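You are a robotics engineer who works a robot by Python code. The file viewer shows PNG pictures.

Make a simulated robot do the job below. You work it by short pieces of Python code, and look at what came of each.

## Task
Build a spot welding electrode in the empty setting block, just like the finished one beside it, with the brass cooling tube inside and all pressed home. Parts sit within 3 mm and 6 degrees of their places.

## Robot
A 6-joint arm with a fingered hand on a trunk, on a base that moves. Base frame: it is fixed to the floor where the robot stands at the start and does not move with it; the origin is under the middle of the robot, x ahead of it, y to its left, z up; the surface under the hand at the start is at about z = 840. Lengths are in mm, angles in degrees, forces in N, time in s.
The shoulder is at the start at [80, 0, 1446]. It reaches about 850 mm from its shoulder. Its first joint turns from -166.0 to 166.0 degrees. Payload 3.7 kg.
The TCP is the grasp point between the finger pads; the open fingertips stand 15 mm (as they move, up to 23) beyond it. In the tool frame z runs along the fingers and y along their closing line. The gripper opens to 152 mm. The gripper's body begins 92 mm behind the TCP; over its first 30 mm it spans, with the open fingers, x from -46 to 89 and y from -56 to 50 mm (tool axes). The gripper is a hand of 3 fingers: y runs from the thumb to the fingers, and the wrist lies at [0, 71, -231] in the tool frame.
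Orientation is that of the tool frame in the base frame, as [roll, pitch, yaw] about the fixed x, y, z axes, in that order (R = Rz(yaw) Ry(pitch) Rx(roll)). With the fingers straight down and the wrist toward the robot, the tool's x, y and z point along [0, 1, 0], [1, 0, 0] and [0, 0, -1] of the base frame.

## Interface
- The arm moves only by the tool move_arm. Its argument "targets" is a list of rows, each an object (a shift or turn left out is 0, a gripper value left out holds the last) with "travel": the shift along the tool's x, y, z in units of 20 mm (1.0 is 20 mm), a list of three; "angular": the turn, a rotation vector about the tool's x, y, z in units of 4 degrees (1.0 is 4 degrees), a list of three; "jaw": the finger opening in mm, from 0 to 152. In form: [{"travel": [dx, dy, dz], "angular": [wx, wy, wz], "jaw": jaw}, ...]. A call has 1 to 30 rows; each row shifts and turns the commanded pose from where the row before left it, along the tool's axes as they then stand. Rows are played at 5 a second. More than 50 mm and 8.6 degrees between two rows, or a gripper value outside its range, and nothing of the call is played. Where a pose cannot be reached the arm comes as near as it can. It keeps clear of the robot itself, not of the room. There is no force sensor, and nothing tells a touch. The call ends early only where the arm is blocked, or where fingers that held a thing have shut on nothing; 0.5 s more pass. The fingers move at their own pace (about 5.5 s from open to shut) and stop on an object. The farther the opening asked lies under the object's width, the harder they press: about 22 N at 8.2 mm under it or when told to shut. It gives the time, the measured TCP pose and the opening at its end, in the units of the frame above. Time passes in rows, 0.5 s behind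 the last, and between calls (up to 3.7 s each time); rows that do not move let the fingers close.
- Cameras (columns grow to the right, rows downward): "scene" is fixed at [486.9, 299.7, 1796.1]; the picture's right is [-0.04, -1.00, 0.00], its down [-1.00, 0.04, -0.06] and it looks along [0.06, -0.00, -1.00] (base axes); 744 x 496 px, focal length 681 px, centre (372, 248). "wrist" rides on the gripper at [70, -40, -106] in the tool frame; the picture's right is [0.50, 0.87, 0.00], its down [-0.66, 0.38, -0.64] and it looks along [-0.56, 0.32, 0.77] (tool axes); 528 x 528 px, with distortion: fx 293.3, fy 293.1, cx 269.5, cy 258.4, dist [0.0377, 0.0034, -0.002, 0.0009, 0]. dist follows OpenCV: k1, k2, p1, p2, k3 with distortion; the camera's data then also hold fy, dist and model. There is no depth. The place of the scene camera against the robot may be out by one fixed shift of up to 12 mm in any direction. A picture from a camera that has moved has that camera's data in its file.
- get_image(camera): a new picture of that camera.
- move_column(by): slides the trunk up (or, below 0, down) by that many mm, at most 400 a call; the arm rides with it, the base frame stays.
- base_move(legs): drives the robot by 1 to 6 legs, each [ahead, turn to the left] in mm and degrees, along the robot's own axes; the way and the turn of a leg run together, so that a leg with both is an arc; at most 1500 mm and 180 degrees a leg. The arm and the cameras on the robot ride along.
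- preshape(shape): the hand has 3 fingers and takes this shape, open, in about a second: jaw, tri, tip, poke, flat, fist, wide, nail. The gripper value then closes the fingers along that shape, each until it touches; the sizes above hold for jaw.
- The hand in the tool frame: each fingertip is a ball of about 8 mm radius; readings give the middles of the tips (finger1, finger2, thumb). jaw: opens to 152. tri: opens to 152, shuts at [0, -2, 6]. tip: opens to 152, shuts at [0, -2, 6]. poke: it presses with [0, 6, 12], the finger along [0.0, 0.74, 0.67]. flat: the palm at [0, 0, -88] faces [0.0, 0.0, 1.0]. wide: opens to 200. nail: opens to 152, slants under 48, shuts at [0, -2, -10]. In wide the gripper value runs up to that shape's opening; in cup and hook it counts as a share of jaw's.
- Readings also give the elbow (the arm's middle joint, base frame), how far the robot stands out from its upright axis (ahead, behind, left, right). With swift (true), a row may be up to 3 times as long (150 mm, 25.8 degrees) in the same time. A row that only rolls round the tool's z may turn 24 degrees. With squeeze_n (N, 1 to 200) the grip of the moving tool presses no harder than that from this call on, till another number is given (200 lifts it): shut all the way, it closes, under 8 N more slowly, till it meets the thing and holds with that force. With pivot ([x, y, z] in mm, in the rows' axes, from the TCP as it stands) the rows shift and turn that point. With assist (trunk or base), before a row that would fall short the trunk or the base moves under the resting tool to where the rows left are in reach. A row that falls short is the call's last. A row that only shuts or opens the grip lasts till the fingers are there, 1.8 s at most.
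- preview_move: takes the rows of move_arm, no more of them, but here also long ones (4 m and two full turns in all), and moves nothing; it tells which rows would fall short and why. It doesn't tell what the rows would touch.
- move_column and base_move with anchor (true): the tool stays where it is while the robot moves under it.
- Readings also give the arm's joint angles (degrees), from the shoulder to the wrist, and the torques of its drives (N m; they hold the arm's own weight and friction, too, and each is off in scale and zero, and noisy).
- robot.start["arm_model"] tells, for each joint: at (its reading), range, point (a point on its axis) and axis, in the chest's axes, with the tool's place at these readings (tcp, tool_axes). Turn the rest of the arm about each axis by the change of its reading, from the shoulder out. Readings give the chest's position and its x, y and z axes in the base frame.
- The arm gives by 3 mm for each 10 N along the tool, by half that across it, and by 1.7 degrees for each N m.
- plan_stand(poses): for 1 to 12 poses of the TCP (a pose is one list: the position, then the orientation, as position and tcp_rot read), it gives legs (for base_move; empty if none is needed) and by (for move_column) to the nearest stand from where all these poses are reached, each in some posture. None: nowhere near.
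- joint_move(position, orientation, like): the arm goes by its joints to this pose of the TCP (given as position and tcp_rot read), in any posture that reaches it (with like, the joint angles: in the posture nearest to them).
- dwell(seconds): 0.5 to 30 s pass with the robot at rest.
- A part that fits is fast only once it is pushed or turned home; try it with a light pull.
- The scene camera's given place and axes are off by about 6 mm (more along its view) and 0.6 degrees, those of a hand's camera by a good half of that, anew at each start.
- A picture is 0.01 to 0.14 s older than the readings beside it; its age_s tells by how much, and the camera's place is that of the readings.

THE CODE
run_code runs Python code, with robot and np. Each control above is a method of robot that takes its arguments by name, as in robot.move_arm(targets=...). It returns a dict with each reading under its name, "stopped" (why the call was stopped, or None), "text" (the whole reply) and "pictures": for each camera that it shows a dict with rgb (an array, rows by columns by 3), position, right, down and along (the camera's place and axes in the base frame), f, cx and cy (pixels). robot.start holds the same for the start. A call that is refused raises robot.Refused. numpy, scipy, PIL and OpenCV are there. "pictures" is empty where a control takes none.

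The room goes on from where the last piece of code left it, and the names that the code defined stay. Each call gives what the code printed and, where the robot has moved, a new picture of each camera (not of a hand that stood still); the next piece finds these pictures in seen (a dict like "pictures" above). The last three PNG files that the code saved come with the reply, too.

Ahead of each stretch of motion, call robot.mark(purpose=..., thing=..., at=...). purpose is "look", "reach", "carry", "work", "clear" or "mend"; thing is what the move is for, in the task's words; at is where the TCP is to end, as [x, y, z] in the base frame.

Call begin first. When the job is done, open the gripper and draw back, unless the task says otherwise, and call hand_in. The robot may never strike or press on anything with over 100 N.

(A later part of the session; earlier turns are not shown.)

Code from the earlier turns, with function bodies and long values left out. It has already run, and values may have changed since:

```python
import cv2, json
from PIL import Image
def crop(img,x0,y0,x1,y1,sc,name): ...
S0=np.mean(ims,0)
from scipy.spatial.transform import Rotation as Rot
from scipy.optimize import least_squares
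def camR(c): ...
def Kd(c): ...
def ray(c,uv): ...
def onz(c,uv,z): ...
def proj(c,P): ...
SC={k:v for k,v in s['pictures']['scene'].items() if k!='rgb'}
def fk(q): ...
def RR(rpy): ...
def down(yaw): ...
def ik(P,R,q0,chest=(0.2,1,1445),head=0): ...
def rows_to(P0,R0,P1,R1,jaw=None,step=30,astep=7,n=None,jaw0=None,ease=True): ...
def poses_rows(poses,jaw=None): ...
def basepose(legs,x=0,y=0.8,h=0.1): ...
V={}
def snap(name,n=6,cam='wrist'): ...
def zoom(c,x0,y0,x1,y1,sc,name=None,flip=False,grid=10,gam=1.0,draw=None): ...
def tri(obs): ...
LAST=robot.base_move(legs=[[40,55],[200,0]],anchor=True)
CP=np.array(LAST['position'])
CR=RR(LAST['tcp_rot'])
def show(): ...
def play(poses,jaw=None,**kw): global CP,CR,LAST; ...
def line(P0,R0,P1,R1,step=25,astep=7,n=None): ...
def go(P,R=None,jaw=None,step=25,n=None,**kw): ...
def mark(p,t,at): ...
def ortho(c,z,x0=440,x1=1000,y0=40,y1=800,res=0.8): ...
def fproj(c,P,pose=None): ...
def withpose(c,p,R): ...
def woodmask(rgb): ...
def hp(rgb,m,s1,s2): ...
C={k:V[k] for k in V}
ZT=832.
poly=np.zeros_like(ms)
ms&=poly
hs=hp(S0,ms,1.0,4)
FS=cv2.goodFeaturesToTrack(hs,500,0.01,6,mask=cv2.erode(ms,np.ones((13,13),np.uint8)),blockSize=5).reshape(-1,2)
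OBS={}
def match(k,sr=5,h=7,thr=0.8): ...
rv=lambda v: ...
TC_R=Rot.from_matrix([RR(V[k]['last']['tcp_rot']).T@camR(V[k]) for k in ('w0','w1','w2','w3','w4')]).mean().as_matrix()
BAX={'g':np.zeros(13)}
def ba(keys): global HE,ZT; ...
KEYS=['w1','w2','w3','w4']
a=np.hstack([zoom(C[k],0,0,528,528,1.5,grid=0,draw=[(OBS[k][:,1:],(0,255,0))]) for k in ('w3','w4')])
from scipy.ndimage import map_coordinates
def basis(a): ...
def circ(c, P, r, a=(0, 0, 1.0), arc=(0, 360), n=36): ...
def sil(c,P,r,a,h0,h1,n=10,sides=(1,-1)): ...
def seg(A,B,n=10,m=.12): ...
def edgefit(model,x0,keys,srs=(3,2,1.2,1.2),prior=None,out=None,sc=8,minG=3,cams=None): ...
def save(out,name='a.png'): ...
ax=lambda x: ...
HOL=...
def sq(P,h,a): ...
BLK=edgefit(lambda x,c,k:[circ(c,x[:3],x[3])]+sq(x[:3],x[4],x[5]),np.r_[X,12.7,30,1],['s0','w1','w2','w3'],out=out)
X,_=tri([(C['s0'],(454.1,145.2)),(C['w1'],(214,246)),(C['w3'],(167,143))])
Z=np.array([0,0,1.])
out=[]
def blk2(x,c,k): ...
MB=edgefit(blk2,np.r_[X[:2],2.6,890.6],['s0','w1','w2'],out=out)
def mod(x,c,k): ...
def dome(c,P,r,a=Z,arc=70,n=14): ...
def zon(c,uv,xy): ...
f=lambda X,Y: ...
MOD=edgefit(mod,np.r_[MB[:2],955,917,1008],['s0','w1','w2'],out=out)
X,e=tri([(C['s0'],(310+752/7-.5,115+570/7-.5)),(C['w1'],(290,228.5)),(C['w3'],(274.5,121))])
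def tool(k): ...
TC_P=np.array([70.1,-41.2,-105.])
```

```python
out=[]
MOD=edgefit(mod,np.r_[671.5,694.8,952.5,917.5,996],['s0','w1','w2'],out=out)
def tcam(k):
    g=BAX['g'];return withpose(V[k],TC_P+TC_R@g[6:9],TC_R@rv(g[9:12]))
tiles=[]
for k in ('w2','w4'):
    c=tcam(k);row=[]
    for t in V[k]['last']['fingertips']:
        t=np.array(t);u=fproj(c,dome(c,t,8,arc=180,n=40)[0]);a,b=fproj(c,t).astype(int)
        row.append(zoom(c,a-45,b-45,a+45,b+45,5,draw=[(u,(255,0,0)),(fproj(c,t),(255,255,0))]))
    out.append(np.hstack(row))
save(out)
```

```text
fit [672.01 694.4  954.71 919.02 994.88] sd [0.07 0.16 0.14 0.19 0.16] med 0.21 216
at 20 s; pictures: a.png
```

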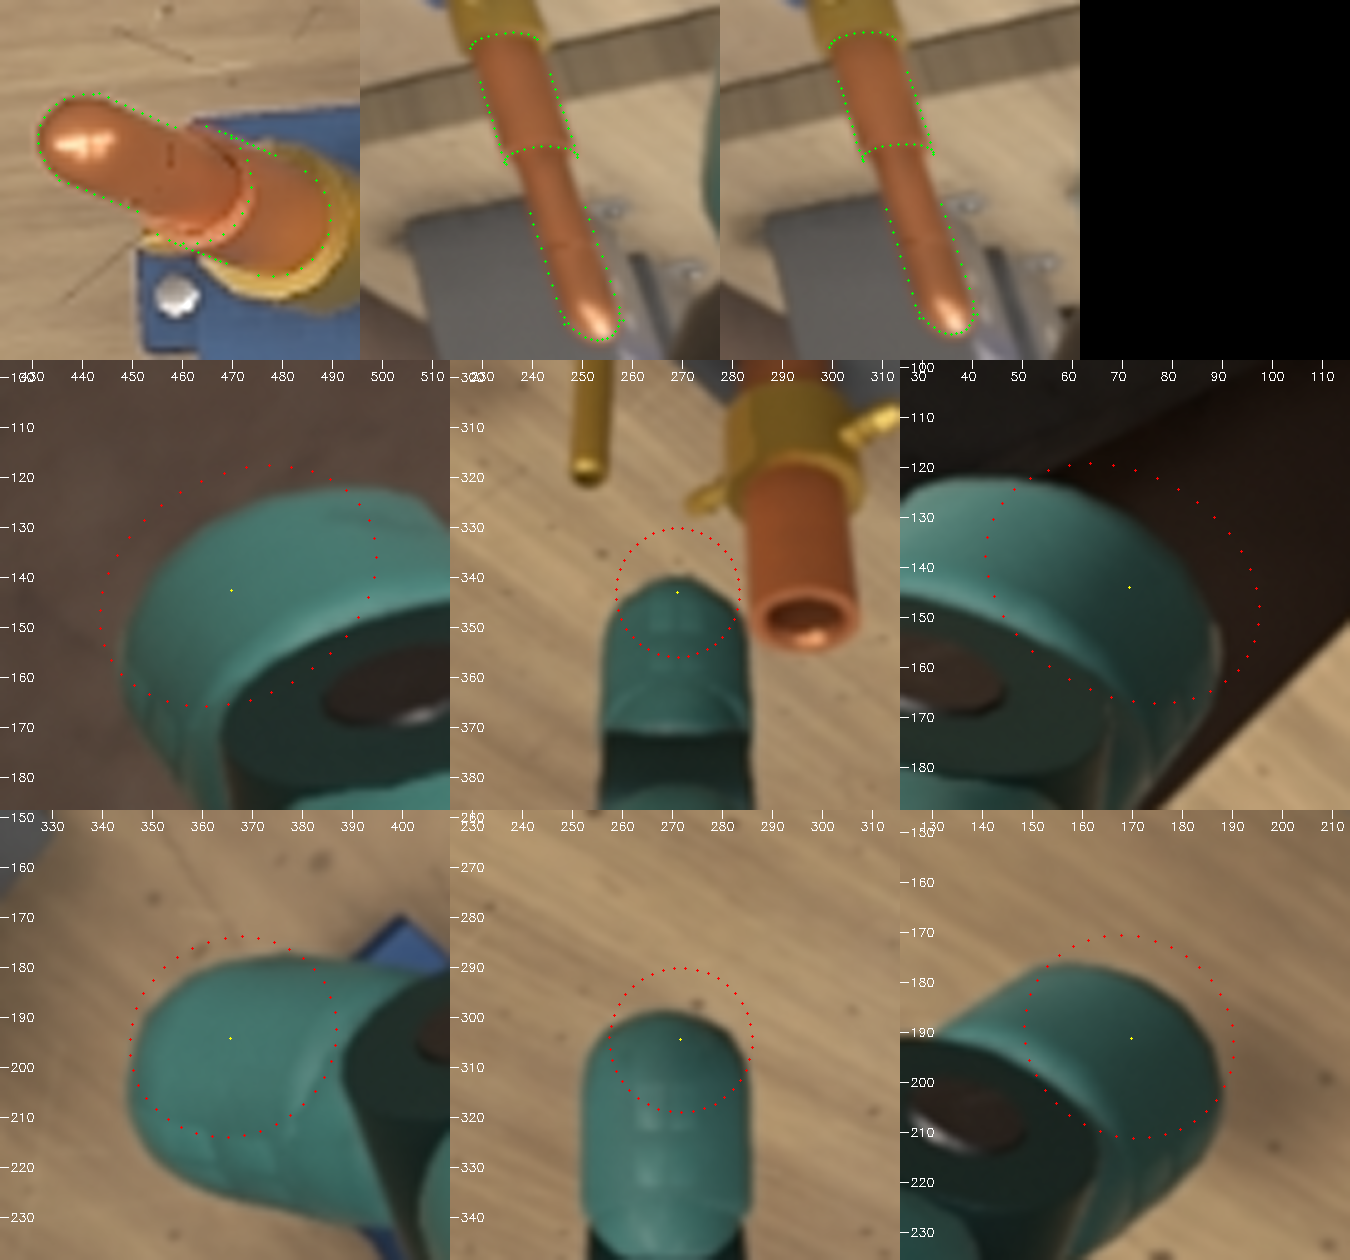

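```python
def loc(k,n=6,full=False):
    snap(k,n);g=BAX['g'];R=camR(V[k]);C[k]=withpose(V[k],V[k]['position']+R@g[6:9],R@rv(g[9:12]))
    base=C[k];X=onz(C['s0'],FS,ZT)
    for sr in (5,3):
        match(k,sr=sr);o=OBS[k]
        if len(o)<6: print('few matches',len(o));break
        ps=lambda e:(base['position']+e[:3],rv(e[3:])@camR(base))
        r=least_squares(lambda e:np.r_[(fproj(base,X[o[:,0].astype(int)],ps(e))-o[:,1:]).ravel()/.25,e[:3]/1.2,e[3:]/.12],np.zeros(6),loss='soft_l1',f_scale=1.5)
        C[k]=withpose(V[k],*ps(r.x))
    else:
        KEYS.append(k);BAX[k]=r.x;print(' loc',k,len(o),r.x,'med',(np.median(abs(r.fun))*.25).round(2))
    p,R=tool(k);print('  tool by vision',p,Rot.from_matrix(R).as_euler('xyz',degrees=True),'minus cmd',p-CP)
mark('reach','electrode holder',(662,322.3,938))
go((662,322.3,938),down(190),jaw=48,step=12);loc('w5')
out=[]
h=edgefit(lambda x,c,k:[circ(c,x[:3],x[3]),circ(c,x[:3],x[4],arc=(-110,110)),sil(c,x[:3],x[3],Z,-30,-3)],np.r_[HOL[:5]],['s0','w3','w4','w5'],out=out);save(out)
```

```text
t 21.1 cmd [662.  322.3 938. ] meas [660.3, 319.6, 936.8] d [-1.7 -2.7 -1.2] rot [-179.8, -0.1, -169.9] w 47.1 stop None
  tips [[27.9, 16.5, 6.0], [-28.7, 16.1, 5.7], [0.0, -31.6, 6.4]] q [40.8, 34.8, 0.0, 58.8, -40.2, -97.0, -87.4] tau [1.09, 13.64, -1.32, 7.02, -0.93, -0.17, 0.08]
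 loc w5 62 [ 0.06 -0.52 -1.24  0.07 -0.04  0.02] med 0.05
  tool by vision [661.48 320.46 935.57] [-179.84   -0.15 -169.85] minus cmd [-0.52 -1.84 -2.43]
 fit [662.24 322.18 951.37  12.48   9.31] sd [0.05 0.05 0.09 0.02 0.03] med 0.2 353
at 21 s; pictures: scene, wrist, a.png
```

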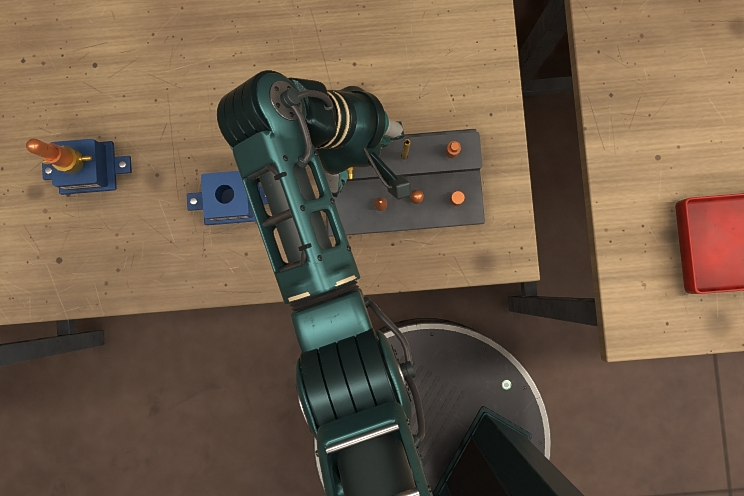

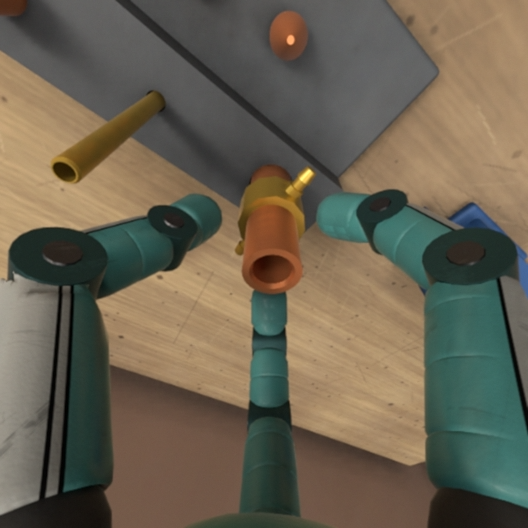

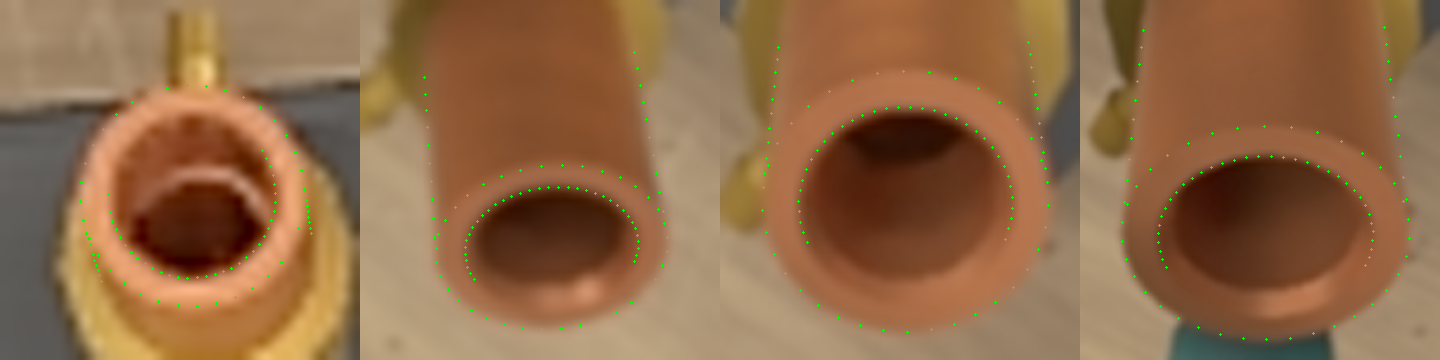

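```python
ba(KEYS)
HOL=edgefit(lambda x,c,k:[circ(c,x[:3],x[3]),circ(c,x[:3],x[4],arc=(-110,110)),sil(c,x[:3],x[3],Z,-30,-3)],np.r_[HOL[:5]],['s0','w3','w4','w5'])
p,R=tool('w5');d=HOL[:3]-p;d[2]=0;print(p,d)
play([(CP+d,CR),(CP+d,CR)],jaw=[36,12]);loc('w6')
```

```text
scene [ -5.07 -11.73  -1.46   0.61   0.     0.16] handeye [-0.65  1.45  1.16  0.33  0.14  0.07] ZT 846.1
w1 105 med 0.05 [ 1.12  0.14 -0.08  0.05  0.02  0.02]
w2 106 med 0.05 [ 0.03  1.37  0.02 -0.04  0.06 -0.09]
w3 95 med 0.05 [-0.73 -1.12  0.52 -0.06  0.03  0.08]
w4 95 med 0.05 [ 0.54  0.49  0.08 -0.04 -0.03 -0.02]
w5 62 med 0.05 [-0.05 -0.63 -0.6   0.05 -0.02  0.01]
 fit [662.78 321.38 952.61  12.42   9.26] sd [0.05 0.05 0.09 0.02 0.03] med 0.2 352
[661.34 320.31 936.17] [1.44 1.06 0.  ]
t 23.0 cmd [663.44 323.36 938.  ] meas [662.8, 320.9, 937.0] d [-0.64 -2.46 -1.  ] rot [-179.8, -0.1, -169.9] w 23.0 stop None
  tips [[16.1, 8.5, 5.5], [-14.8, 8.0, 5.1], [0.0, -18.1, 4.3]] q [40.8, 35.2, 0.0, 58.0, -40.2, -96.8, -87.1] tau [0.79, 16.06, -1.64, 8.54, -1.27, -0.16, 0.04]
 loc w6 45 [-0.2   0.47  0.31 -0.06 -0.05  0.  ] med 0.05
  tool by vision [662.88 321.2  935.76] [-179.83   -0.18 -169.85] minus cmd [-0.56 -2.16 -2.24]
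at 23 s; pictures: scene, wrist
```

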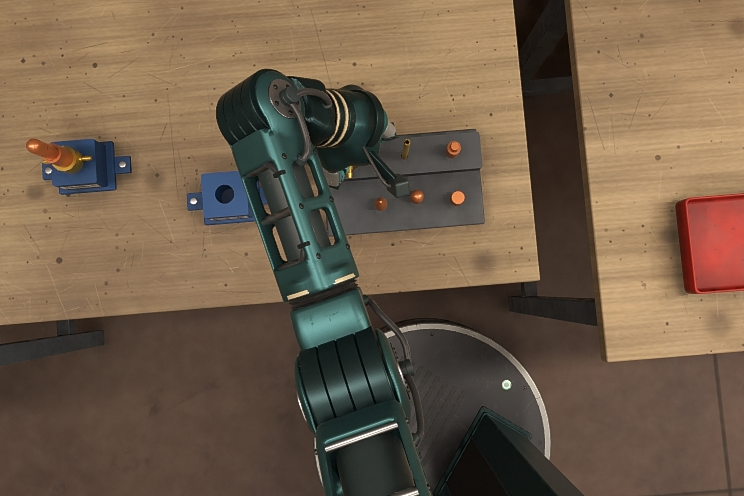

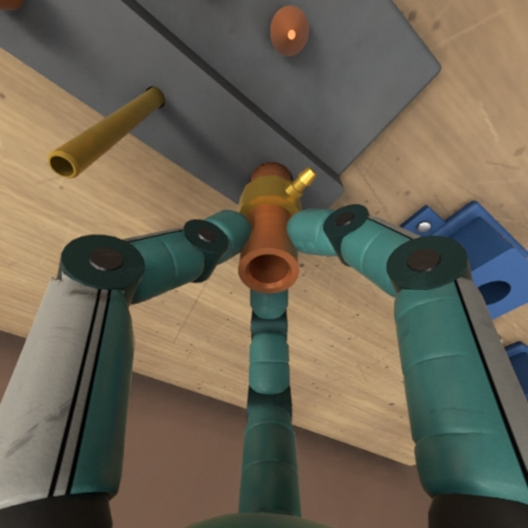

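```python
BLK=edgefit(lambda x,c,k:[circ(c,x[:3],x[3])]+sq(x[:3],x[4],x[5]),BLK+[.5,-1.3,1.5,0,0,0],['s0','w1','w2','w3'])
def smooth(t): t=np.clip(t,0,1);return t*t*(3-2*t)
def arcpath(P0,y0,P1,y1,up,top,n,nup=3):
    P0=np.array(P0,float);P1=np.array(P1,float)
    ps=[(P0+Z*up*(i/nup)**1.5,down(y0)) for i in range(1,nup+1)]
    A=P0+Z*up;B=np.r_[P0[:2],top];D=np.r_[P1[:2],top]
    for t in np.linspace(0,1,n+1)[1:]:
        ps.append(((1-t)**3*A+3*t*(1-t)**2*B+3*t*t*(1-t)*D+t**3*P1,down(y0+(y1-y0)*(.5*t+.5*smooth(t)))))
    return ps
tgt=np.r_[BLK[:2]+[.3,1.0],994]
ps=arcpath(CP,190,tgt,280,42,1015,14,5)
print(robot.preview_move(targets=poses_rows([(CP,CR)]+ps))['text'])
mark('carry','electrode holder',tgt)
play(ps);loc('w7')
a=np.hstack([zoom(C[k],210,130,340,310,6) for k in ('w6','w7')]);Image.fromarray(a).save('a.png')
```

```text
fit [620.89 489.85 892.06  12.45  30.     2.6 ] sd [0.05 0.1  0.08 0.05 0.05 0.19] med 0.11 290
every row is in reach
fingertips at the last pose, as now bent (base frame): [[615.0, 473.0, 989.0], [611.0, 503.0, 989.0], [639.0, 493.0, 989.0]]
t 27.2 cmd [621.19 490.85 994.  ] meas [622.2, 490.2, 993.0] d [ 1.01 -0.65 -1.  ] rot [179.9, 0.2, -80.1] w 23.1 stop None
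  tips [[14.8, 8.5, 4.2], [-14.5, 8.1, 5.0], [-0.1, -17.4, 5.4]] q [26.1, 25.5, 0.0, 87.9, -13.9, -75.7, -159.6] tau [1.03, 14.72, -1.28, 9.28, -0.5, 1.31, 0.1]
 loc w7 62 [ 3.91 -1.14  0.48 -0.   -0.14  0.03] med 0.06
  tool by vision [624.22 487.75 993.63] [-179.87    0.12  -80.05] minus cmd [ 3.03 -3.09 -0.37]
at 27 s; pictures: scene, wrist, a.png
```

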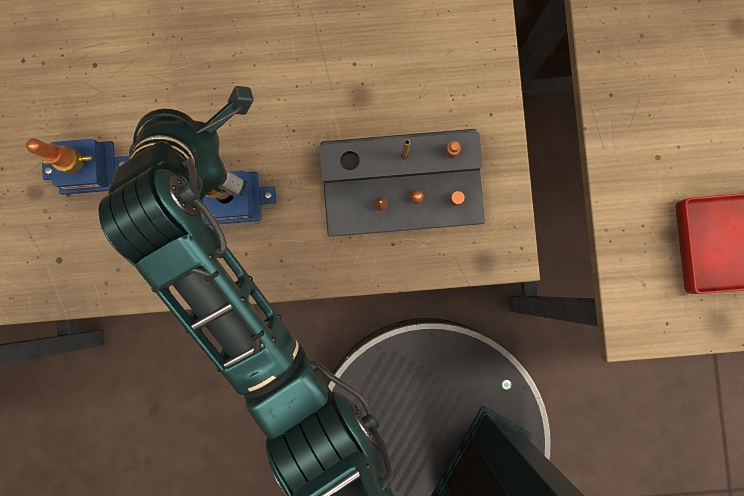

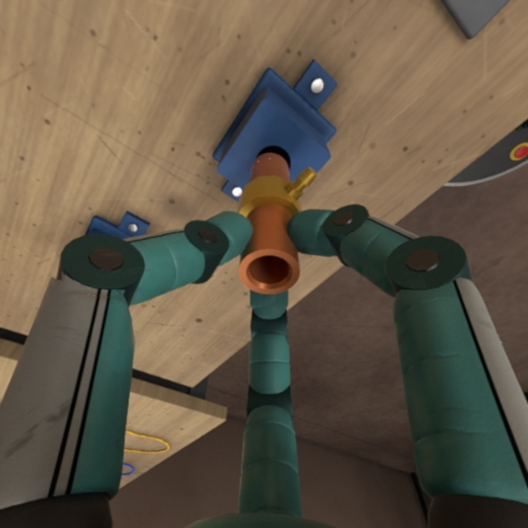

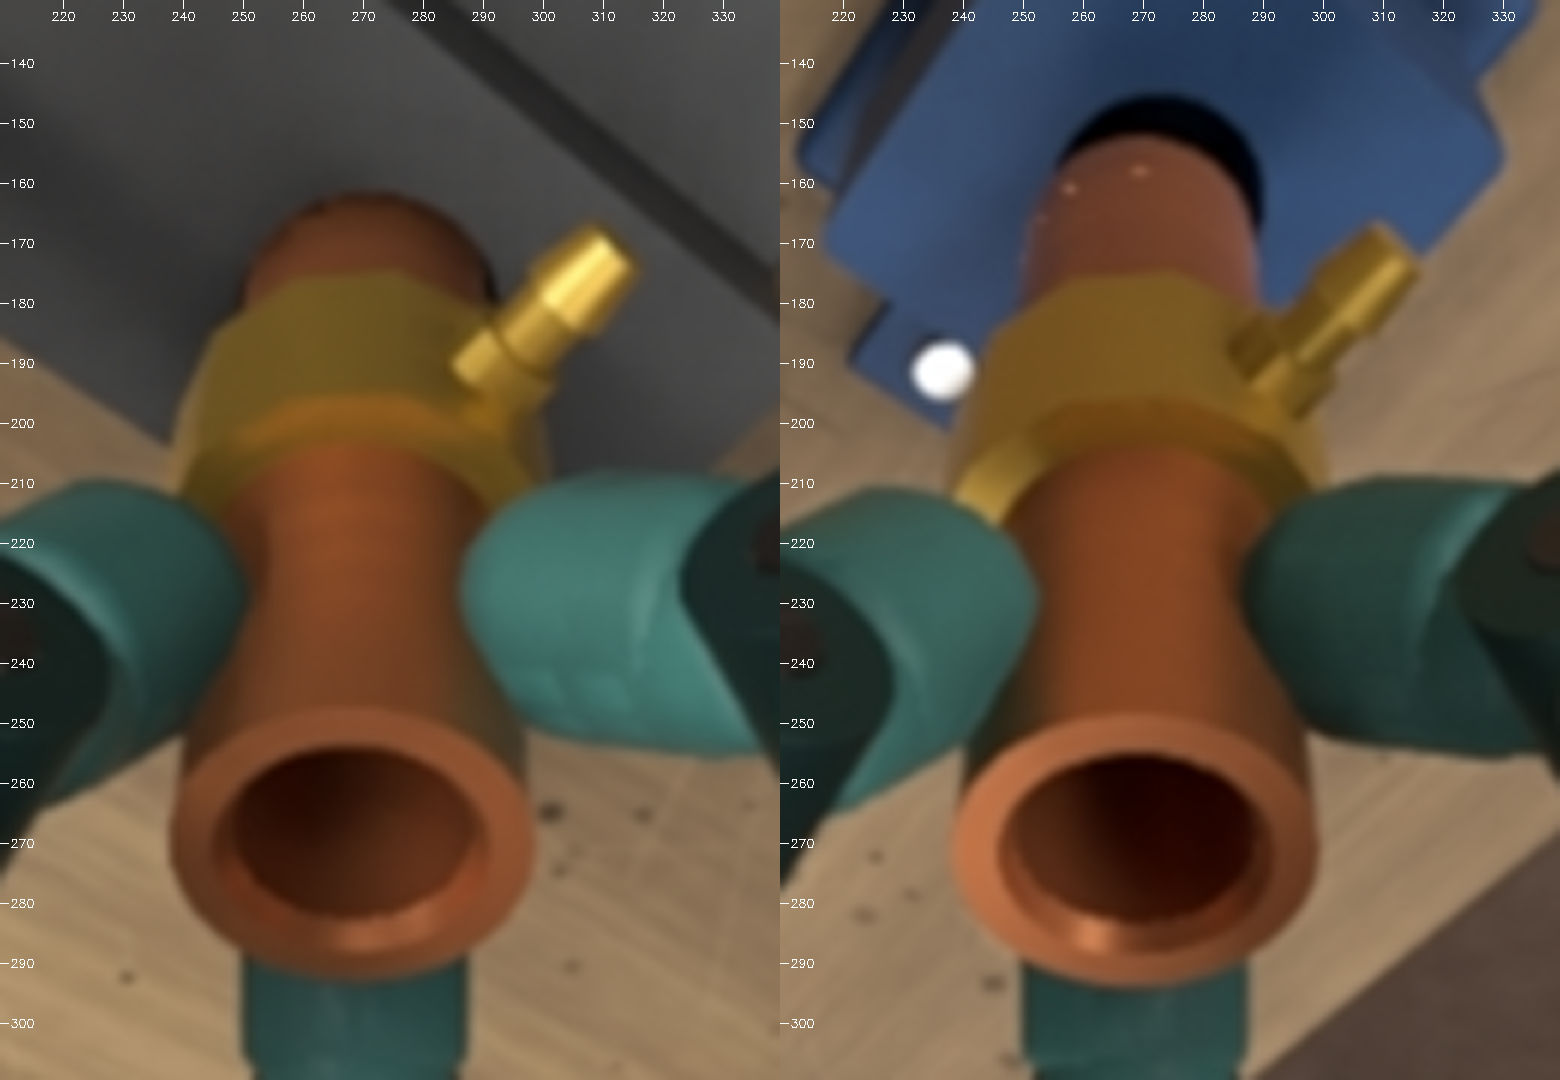

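```python
ba(KEYS)
def ssnap(k):
    snap(k,cam='scene');C[k]=withpose(V[k],C['s0']['position'],camR(C['s0']))
ssnap('s7');out=[]
BLK=edgefit(lambda x,c,k:[circ(c,x[:3],x[3])]+sq(x[:3],x[4],x[5]),BLK,['s0','w1','w2','w3'])
B7=edgefit(lambda x,c,k:[circ(c,np.r_[x[:2],BLK[2]],x[2],arc=(-70,50))]+sq(np.r_[x[:2],BLK[2]],BLK[4],BLK[5])[2:],np.r_[BLK[:2],12.5],['w7'],out=out)
HOL=edgefit(lambda x,c,k:[circ(c,x[:3],x[3]),circ(c,x[:3],x[4],arc=(-110,110)),sil(c,x[:3],x[3],Z,-30,-3)],np.r_[HOL[:5]],['s0','w3','w4','w5'])
RH=edgefit(lambda x,c,k:[circ(c,np.r_[x[:2],ZT+25.5],x[2])],np.r_[HOL[:2],13],['s7'],out=out)
def holm(x,c,k):
    a=ax(x[3:5]);P=x[:3]
    m=[circ(c,P,HOL[3],a),circ(c,P,HOL[4],a,arc=(-110,110)),circ(c,P-34.4*a,HOL[3],a,arc=(-45,45),n=12),sil(c,P,HOL[3],a,-10,-2,n=4)]
    if k=='w7': m+=[circ(c,P-x[5]*a,x[6],a,arc=(-75,75),n=16)]
    else: m+=[circ(c,P-81.7*a,HOL[3],a,arc=(-75,75),n=16)]
    return m
h6=edgefit(holm,np.r_[HOL[:3],0,0],['w6'],out=out,prior=lambda x:[(x[2]-HOL[2])/.05])
def carry(P,k0,k1): return C[k1]['position']+camR(C[k1])@camR(C[k0]).T@(P-C[k0]['position'])
T=carry(h6[:3],'w6','w7');Bm=carry(h6[:3]-100*ax(h6[3:5]),'w6','w7');print('carried',T,Bm,carry(HOL[:3]-100*Z,'w6','w7'))
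h7=edgefit(holm,np.r_[T,0,0,99,12],['w7'],out=out,prior=lambda x:[(x[2]-T[2])/.2,(x[5]-99.5)/1])
print('bottom',h7[:3]-h7[5]*ax(h7[3:5]),'tool',tool('w7')[0]);save(out)
```

```text
scene [ -6.44 -14.16  -0.7    0.66   0.07   0.27] handeye [-0.18 -0.51 -0.42  0.34  0.2  -0.01] ZT 845.7
w1 105 med 0.05 [ 1.    0.18 -0.22  0.07  0.03  0.01]
w2 106 med 0.05 [-0.09  1.43 -0.08 -0.02  0.07 -0.09]
w3 95 med 0.05 [-0.75 -1.15  0.4  -0.03  0.04  0.08]
w4 95 med 0.05 [ 0.55  0.34 -0.02 -0.01 -0.02 -0.02]
w5 62 med 0.05 [-0.03 -0.76 -0.76  0.07 -0.01  0.01]
w6 45 med 0.05 [-0.18  0.33  0.13 -0.04 -0.03  0.  ]
w7 62 med 0.05 [ 0.34 -0.06  0.39  0.02 -0.1   0.03]
 fit [618.26 488.74 891.74  12.46  30.03   2.68] sd [0.05 0.1  0.08 0.05 0.05 0.2 ] med 0.1 291
 fit [618.47 488.78  12.43] sd [0.06 0.07 0.07] med 0.09 54
 fit [660.51 320.15 952.34  12.42   9.27] sd [0.05 0.05 0.09 0.02 0.03] med 0.21 354
 fit [660.82 320.26  13.24] sd [0.11 0.11 0.08] med 0.1 36
 fit [660.74 319.99 952.36   0.29   0.02] sd [0.1  0.08 0.07 0.11 0.11] med 0.4 52
carried [ 621.72  486.65 1010.36] [621.57 486.71 910.36] [621.37 486.98 910.33]
 fit [ 621.88  488.37 1010.75    0.3    -0.04  100.48   12.46] sd [0.07 0.09 0.14 0.08 0.1  0.66 0.15] med 0.1 107
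bottom [621.35 488.45 910.27] tool [620.58 488.88 993.6 ]
at 27 s; pictures: a.png
```

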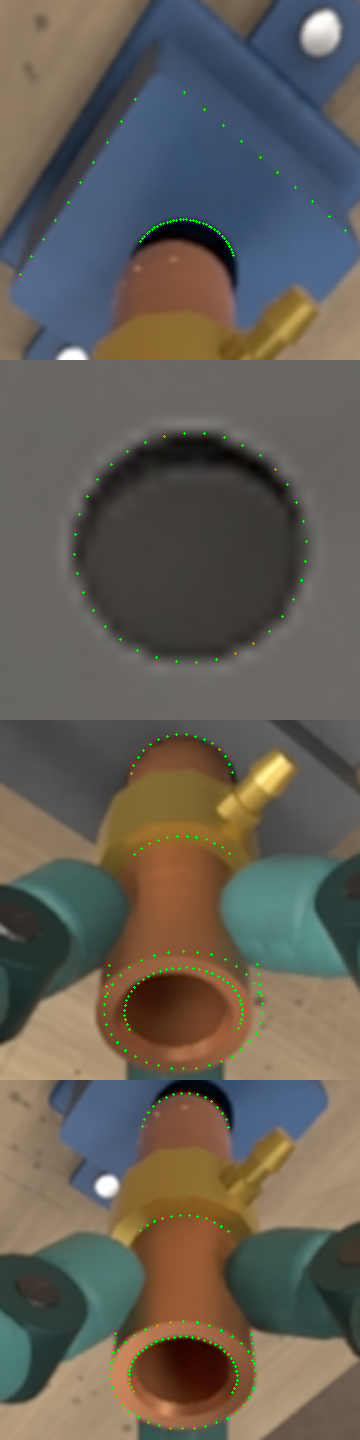

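```python
out=[]
T=carry(h7[:3],'w7','w6');Bm=carry(h7[:3]-81.7*ax(h7[3:5]),'w7','w6');print(T,Bm)
h6=edgefit(holm,np.r_[T,0,0],['w6'],out=out,prior=lambda x:[(x[2]-HOL[2])/.05]);print(h6[:3]-81.7*ax(h6[3:5]))
edgefit(lambda x,c,k:[circ(c,np.r_[RH[:2],x[0]],RH[2],arc=(130,230))],[851],['s7'],out=out,srs=(1,1))
edgefit(lambda x,c,k:[circ(c,np.r_[BLK[:2],x[0]],BLK[3],arc=(130,230))],[852],['s0'],out=out,srs=(1.5,1))
print(tri([(C['s0'],(310+127/7-.5,115+850/7-.5)),(C['w4'],(404,52)),(C['w3'],(396.5,183))]))
MOD=edgefit(mod,MOD+[-2.3,-3,1.1,1.1,1.1],['s0','w1','w2'],out=out)
out.append(zoom(C['w7'],240,135,305,195,12,gam=.7))
save(out)
```

```text
[662.47 319.84 952.74] [662.07 320.11 871.04]
 fit [662.51 319.5  952.36   0.39  -0.78] sd [0.04 0.04 0.06 0.09 0.09] med 0.18 105
[661.95 320.61 870.67]
 fit [853.35] sd [0.46] med 0.11 33
 fit [856.41] sd [0.36] med 0.11 36
(array([560.38, 354.95, 850.37]), [0.81, 0.62, 1.09])
 fit [669.59 691.13 955.62 920.15 995.6 ] sd [0.07 0.16 0.15 0.19 0.16] med 0.21 215
at 27 s; pictures: none, as the robot has not moved
```

View /workdir/runs/start0/a.png

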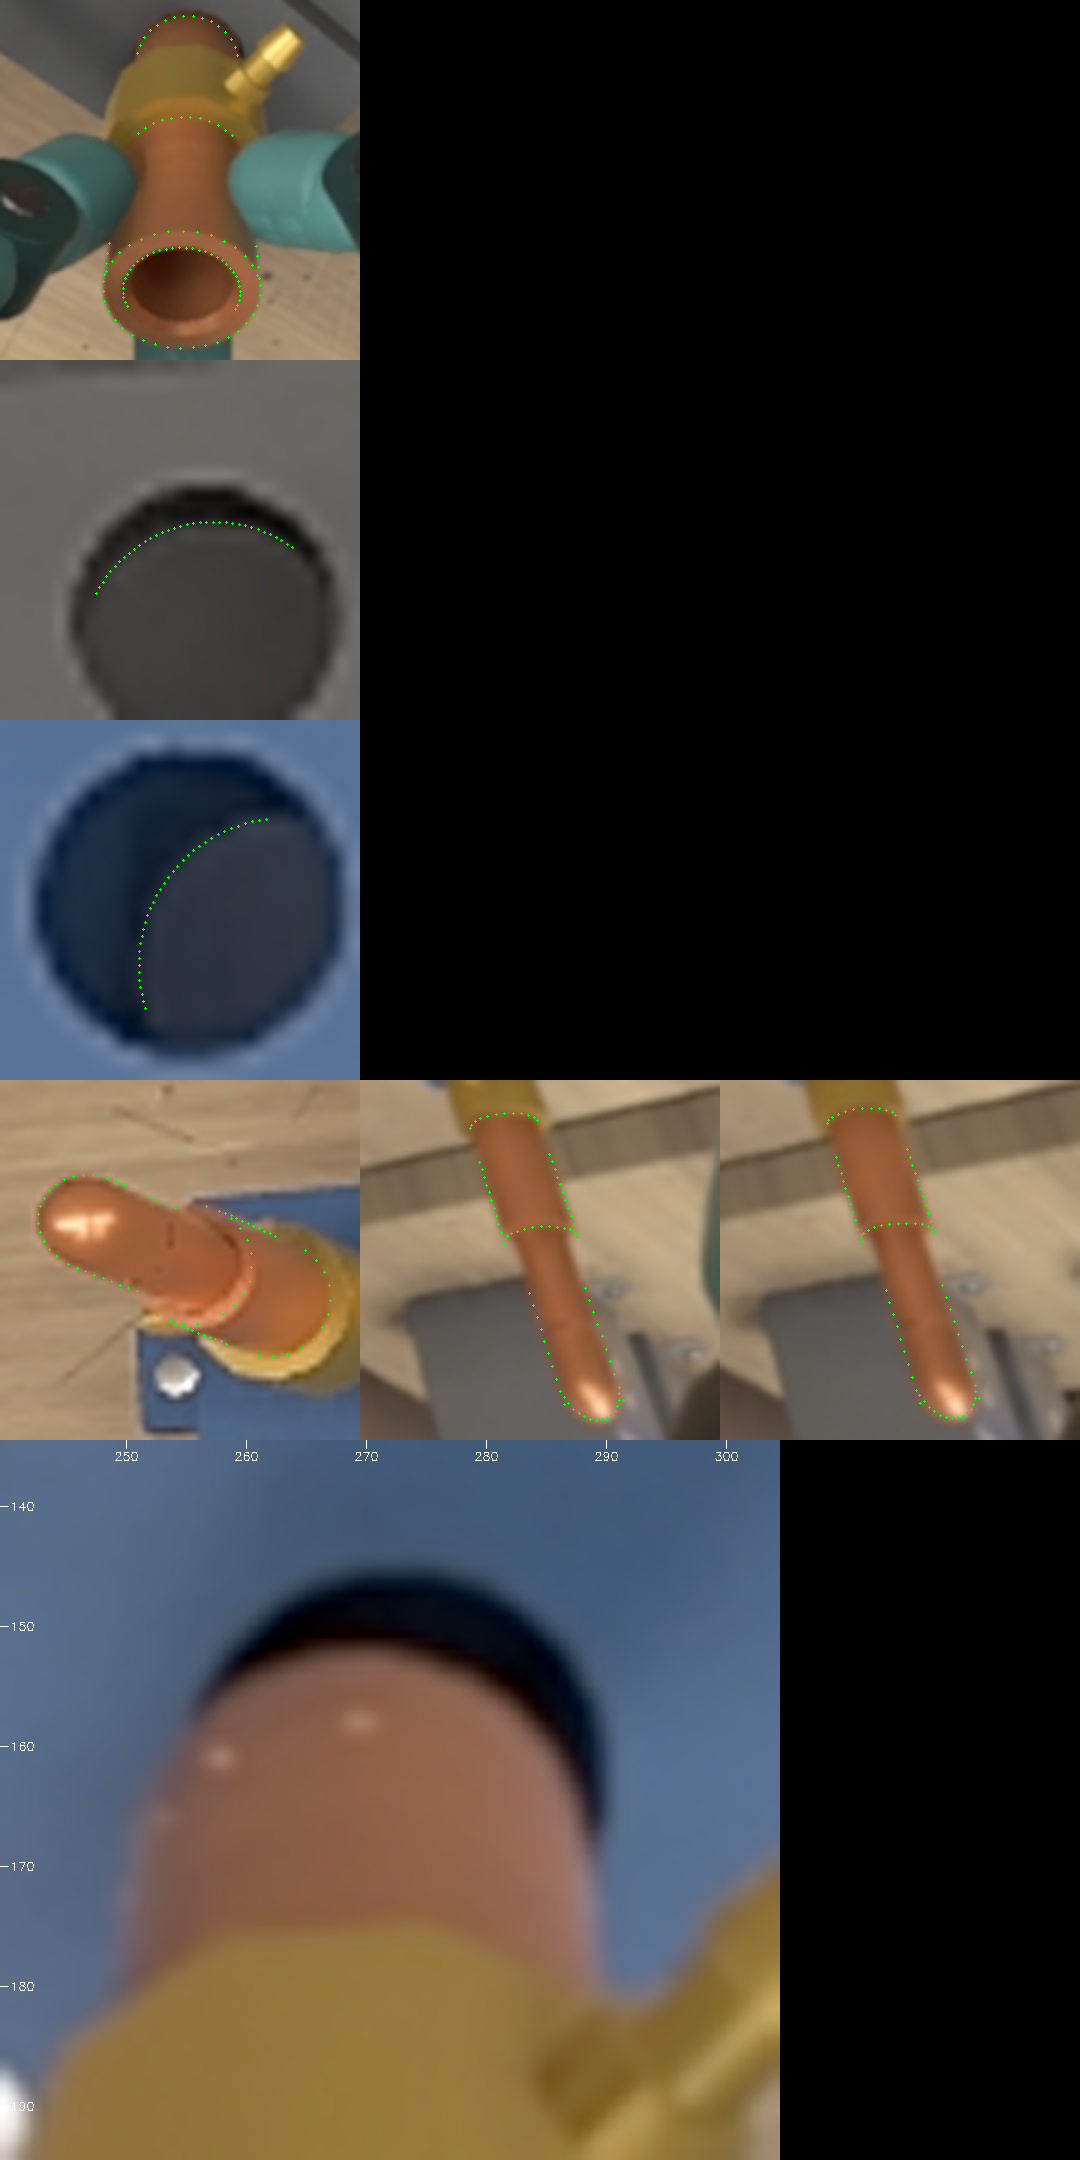

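```python
h7=edgefit(holm,h7,['w7'],prior=lambda x:[(x[2]-1010.5)/.2,(x[5]-98.5)/.1])
b=h7[:3]-99*ax(h7[3:5]);print(b)
HC=(BLK[:2]+B7[:2])/2
d=np.r_[HC-b[:2],-16];mark('carry','electrode holder',CP+d)
play([(CP+d*[.7,.7,.4],CR),(CP+d*[1,1,.8],CR),(CP+d,CR)]);loc('w8');out=[]
def holm(x,c,k):
    a=ax(x[3:5]);P=x[:3]
    return [circ(c,P,HOL[3],a),circ(c,P,HOL[4],a,arc=(-110,110)),circ(c,P-34.4*a,HOL[3],a,arc=(-45,45),n=12),sil(c,P,HOL[3],a,-10,-2,n=4),sil(c,P,HOL[3],a,-92,-80,n=4)]
print('carried bottom',carry(b,'w7','w8'),'top',carry(h7[:3],'w7','w8'),'hole',HC)
B8=edgefit(lambda x,c,k:sq(np.r_[x[:2],BLK[2]],BLK[4],BLK[5])[2:],np.r_[BLK[:2]],['w8'],out=out)
c=C['w8'];zoom(c,230,135,320,215,10,'a.png',gam=.7,draw=[(fproj(c,circ(c,np.r_[HC,BLK[2]],12.46)[0]),(0,255,0))])
```

```text
fit [ 621.88  488.38 1010.76    0.21    0.04   98.56   12.81] sd [0.07 0.09 0.14 0.09 0.09 0.14 0.15] med 0.12 108
[621.53 488.3  911.76]
t 28.3 cmd [618.03 491.3  978.  ] meas [620.0, 489.9, 978.2] d [ 1.97 -1.4   0.2 ] rot [179.9, -0.2, -80.1] w 23.1 stop None
  tips [[14.8, 8.5, 4.2], [-15.5, 8.4, 4.4], [-0.1, -17.4, 5.4]] q [25.7, 24.6, 0.0, 86.0, -14.6, -73.3, -158.7] tau [0.78, 15.02, -1.25, 9.57, -0.53, 1.14, 0.04]
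 loc w8 59 [-0.08 -0.58  0.61  0.06 -0.06 -0.04] med 0.05
  tool by vision [618.1  488.51 978.22] [-179.96   -0.3   -80.15] minus cmd [ 0.07 -2.79  0.22]
carried bottom [619.08 487.29 896.38] top [619.4  488.14 995.38] hole [618.36 488.76]
 fit [618.5  488.92] sd [0.06 0.07] med 0.1 18
at 28 s; pictures: scene, wrist, a.png
```

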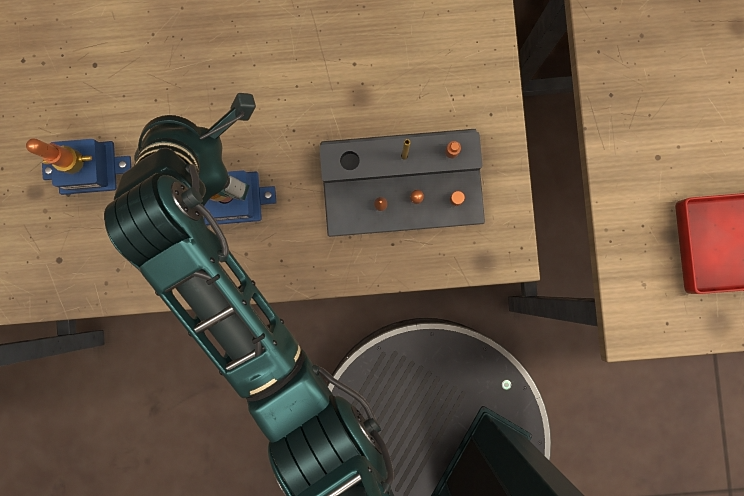

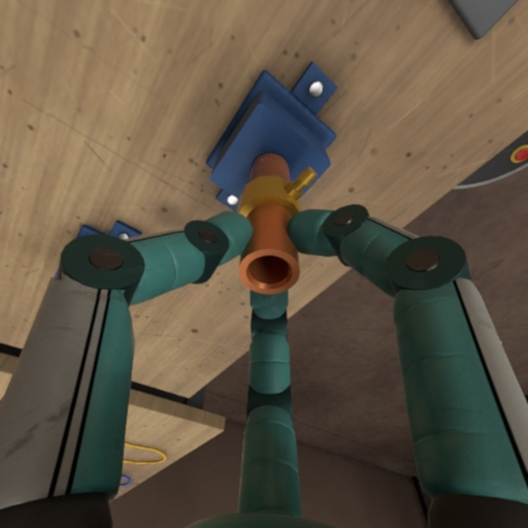

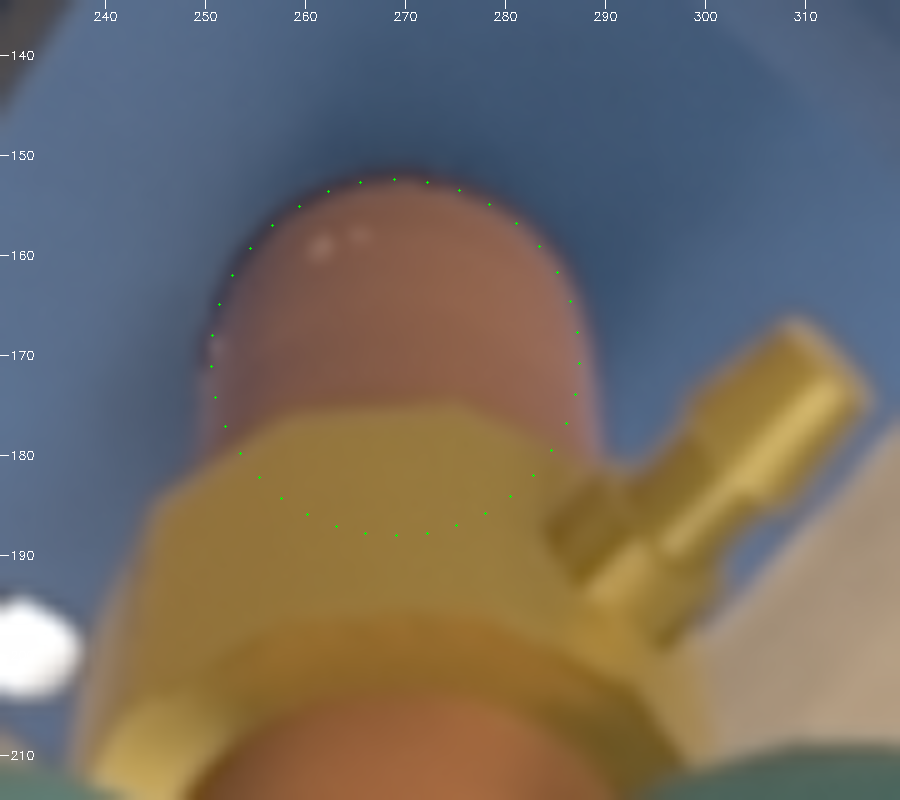

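```python
def align(k,bot,top,xy,tiltgain=1.):
    p,R=tool(k);a=(top-bot)/np.linalg.norm(top-bot);Q=Rot.from_rotvec(np.cross(a,Z)*tiltgain).as_matrix()
    nb=p+Q@(bot-p);return np.r_[xy-nb[:2],0],Q
HC=np.array([618.43,488.82])
d,Q=align('w8',carry(b,'w7','w8'),carry(h7[:3],'w7','w8'),HC);print(d)
mark('carry','electrode holder',CP+d-12*Z)
play([(CP+d-z*Z,Q@CR) for z in (1,2,4,6,9,12)]);loc('w9')
print('carried bottom',carry(b,'w7','w9'),'top',carry(h7[:3],'w7','w9'))
out=[];T=carry(h7[:3],'w7','w9');h9=edgefit(holm,np.r_[T,0,0],['w9'],out=out);save(out)
```

```text
[-0.91  0.82  0.  ]
t 30.0 cmd [617.11 492.12 966.  ] meas [618.1, 492.3, 966.2] d [0.99 0.18 0.2 ] rot [-179.9, 0.4, -80.2] w 23.0 stop None
  tips [[14.8, 8.5, 4.2], [-15.5, 8.4, 4.4], [-0.1, -17.4, 5.4]] q [25.7, 24.1, 0.0, 84.0, -14.5, -70.8, -157.8] tau [0.53, 14.61, -1.36, 9.67, -0.55, 1.19, 0.07]
 loc w9 59 [-0.25  0.6  -0.1  -0.1  -0.06 -0.03] med 0.06
  tool by vision [617.63 490.46 965.56] [-179.93    0.17  -80.15] minus cmd [ 0.52 -1.67 -0.44]
carried bottom [618.54 489.91 883.72] top [618.95 489.95 982.72]
 fit [618.86 490.19 982.62   0.28   0.51] sd [0.08 0.09 0.14 0.09 0.1 ] med 0.12 98
at 30 s; pictures: scene, wrist, a.png
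```

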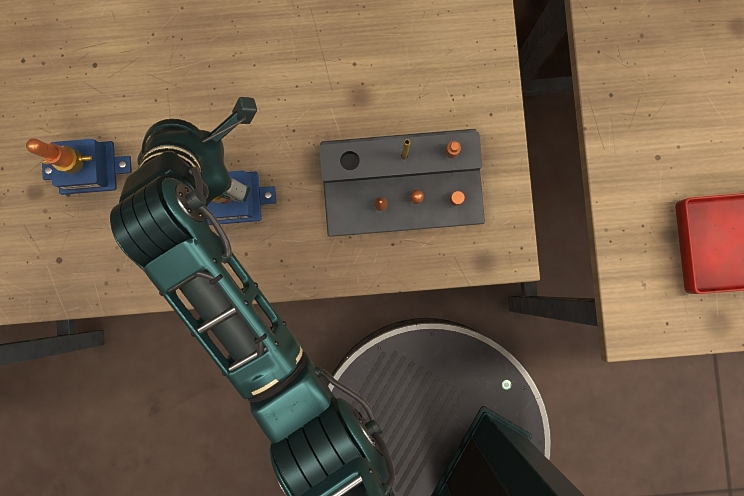

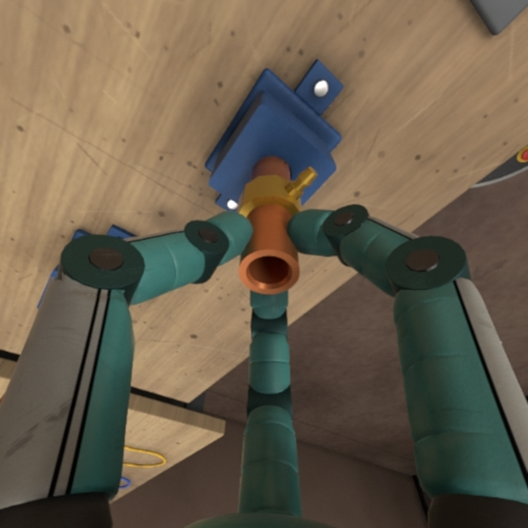

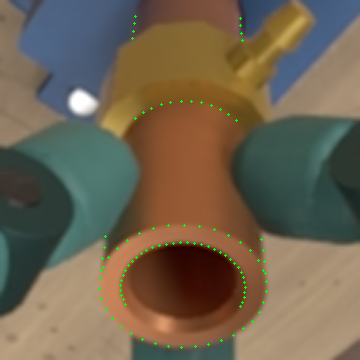

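```python
n=onz(C['w9'],np.array([311.7,170.5]),h9[2]-44.8);print('nipple az',np.degrees(np.arctan2(n[1]-489.7,n[0]-618.7)),np.hypot(n[1]-489.7,n[0]-618.7))
def jac(q):
    H=RR([0,0,57.5]);p,R=fk(q);J=[]
    for i in (0,1,3,4,5,6):
        q2=np.array(q,float);q2[i]+=.01;p2,R2=fk(q2);J.append(H@(p2-p)/np.radians(.01)/1000)
    return np.array(J)
def force(r,ref):
    dt=(np.array(r['joint torques'])-ref['joint torques'])[[0,1,3,4,5,6]];return np.linalg.lstsq(jac(r['joint angles']),dt,rcond=None)[0]
REF=LAST
d=np.array([-.3,-1.0,0]);mark('work','electrode holder',CP+d-31*Z)
play([(CP+d-z*Z,CR) for z in (3,7,11,15,19,22,25,27,29,31)]);loc('w10');print('force',force(LAST,REF))
def holm2(x,c,k): return holm(x,c,k)[:4]
out=[];T=carry(h7[:3],'w7','w10');print(T);h10=edgefit(holm2,np.r_[T,0,0],['w10'],out=out);save(out)
```

```text
nipple az -89.71382643494569 30.858056869765228
t 32.5 cmd [616.81 491.12 935.  ] meas [616.9, 489.9, 937.3] d [ 0.09 -1.22  2.3 ] rot [-179.8, 0.4, -80.2] w 24.1 stop None
  tips [[14.8, 8.5, 4.2], [-15.5, 8.4, 4.4], [0.5, -17.3, 4.7]] q [25.8, 23.2, 0.0, 79.3, -15.1, -65.2, -156.2] tau [1.04, 12.69, -1.31, 8.48, -0.5, 0.71, 0.05]
 loc w10 48 [-0.88  0.38  0.04  0.01 -0.02  0.05] med 0.07
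  tool by vision [616.33 489.36 937.12] [-179.84    0.24  -80.14] minus cmd [-0.48 -1.76  2.12]
force [-0.45 -1.2  -2.9 ]
[617.63 488.83 954.28]
 fit [617.17 488.77 954.72  -0.81  -0.06] sd [0.08 0.1  0.15 0.16 0.17] med 0.19 91
at 32 s; pictures: scene, wrist, a.png
```

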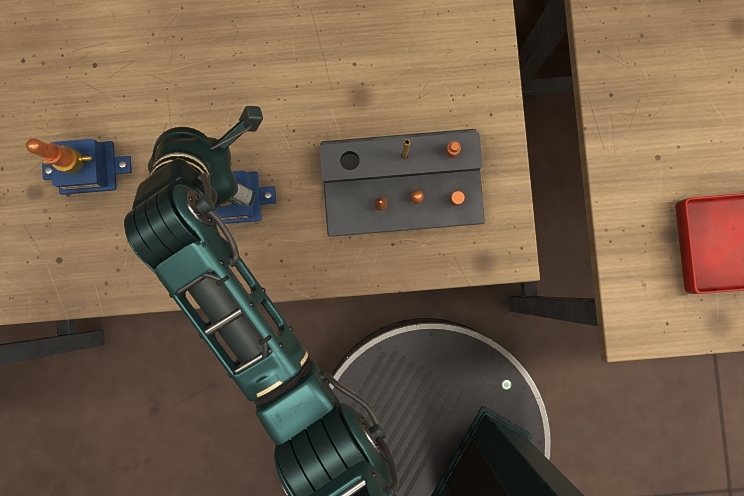

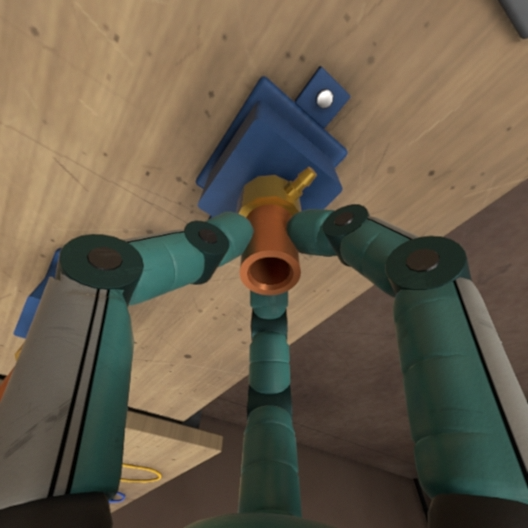

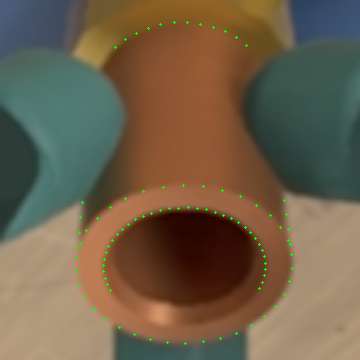

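```python
out=[]
def nipm(ctr):
    def m(x,c,k):
        a=np.array([np.cos(np.radians(x[0])),np.sin(np.radians(x[0])),0]);P=np.r_[ctr,x[1]]
        return [sil(c,P,x[2],a,25,29,n=6),sil(c,P,x[3],a,20.5,22.5,n=3,sides=(1,-1)),circ(c,P+a*x[4],2.4,a,arc=(-50,50),n=5)]
    return m
x=edgefit(nipm(HOL[:2]),[183,907.5,3.2,2.7,31],['s0','w3','w4','w5'],out=out,srs=(1.5,1,1));dz=HOL[2]-x[1]
for k,h,a0 in (('w6',h6,182),('w7',h7,271),('w9',h9,271),('w10',h10,271)):
    c0=h[:3]-dz*ax(h[3:5])
    edgefit(nipm(c0[:2]),np.r_[a0,c0[2],x[2:]],[k],out=out,srs=(2,1,1),prior=lambda y:[(y[1]-c0[2])/.1])
save([out[0],np.hstack(out[1:])])
```

```text
fit [183.13 908.21   1.94   1.91  31.48] sd [0.19 0.23 0.05 0.09 0.08] med 0.19 79
 fit [180.52 908.21   1.77   1.64  31.48] sd [0.15 0.13 0.05 0.11 0.07] med 0.1 24
 fit [271.99 966.6    2.54   1.96  31.63] sd [0.16 0.13 0.06 0.1  0.17] med 0.23 21
 fit [272.24 938.47   2.67   1.97  31.58] sd [0.16 0.12 0.06 0.1  0.1 ] med 0.12 21
 fit [272.13 910.59   2.59   1.79  32.55] sd [0.16 0.12 0.06 0.1  0.09] med 0.1 20
at 32 s; pictures: a.png
```

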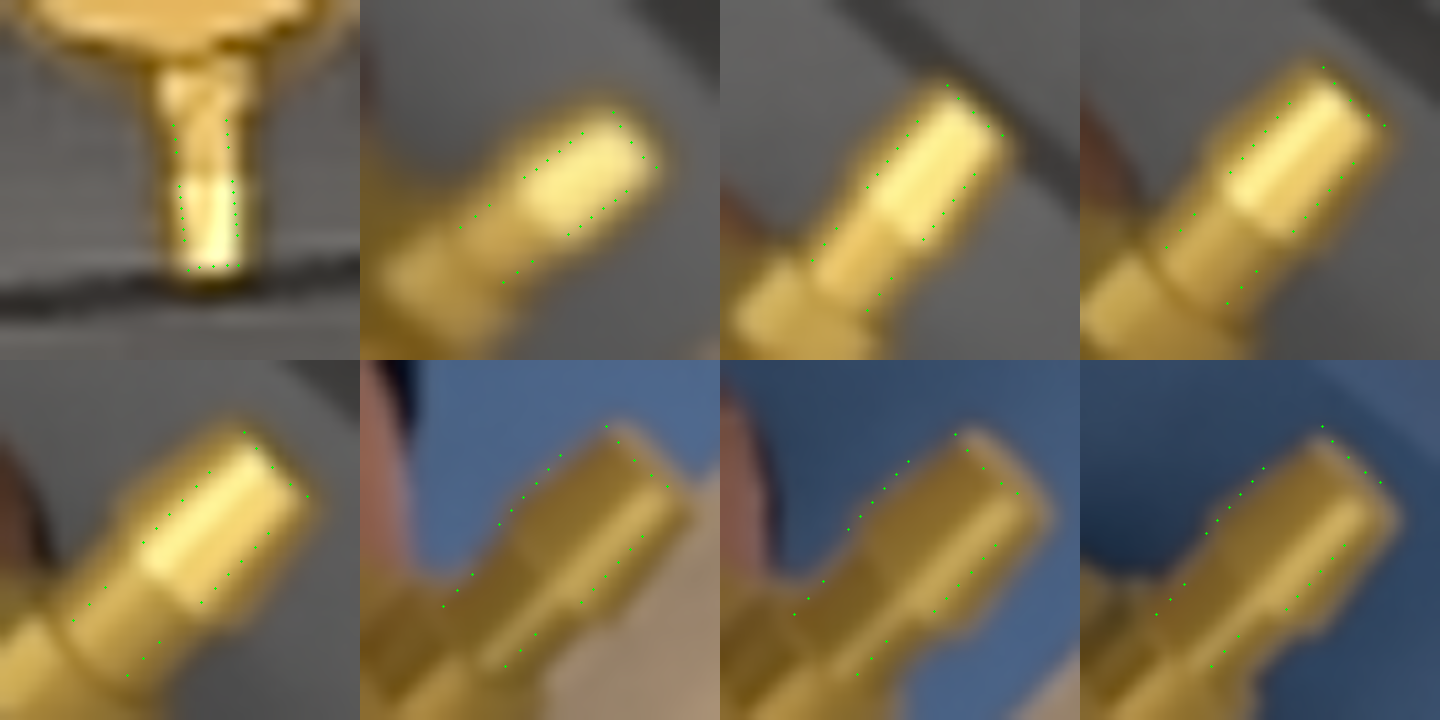

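```python
d=np.array([.9,0,0]);R=rv([0,0,1.])@CR;mark('work','electrode holder',CP+d-7*Z)
play([(CP+d-z*Z,R) for z in (1,3,5,7)]);loc('w11');print('force',force(LAST,REF))
out=[];T=carry(h10[:3],'w10','w11');print(T);h11=edgefit(holm2,np.r_[T[:2],954.6,0,0],['w11'],out=out);save(out)
```

```text
t 33.8 cmd [617.71 491.12 928.  ] meas [617.5, 491.0, 936.6] d [-0.21 -0.12  8.6 ] rot [-179.4, 0.6, -79.0] w 24.4 stop None
  tips [[14.8, 8.5, 4.2], [-15.5, 8.4, 4.4], [0.5, -17.3, 4.7]] q [26.1, 23.2, 0.0, 78.7, -14.2, -63.7, -157.5] tau [1.31, 8.43, -1.35, 3.96, -0.59, 0.59, -0.09]
 loc w11 50 [ 0.12  0.38  0.7  -0.06 -0.08 -0.01] med 0.08
  tool by vision [618.2  489.3  935.73] [-179.31    0.5   -79.02] minus cmd [ 0.49 -1.83  7.73]
force [  5.31   1.02 -18.5 ]
[618.9  488.61 953.33]
 fit [619.15 488.91 954.53   0.22  -0.27] sd [0.08 0.1  0.15 0.17 0.18] med 0.11 90
at 34 s; pictures: scene, wrist, a.png
```

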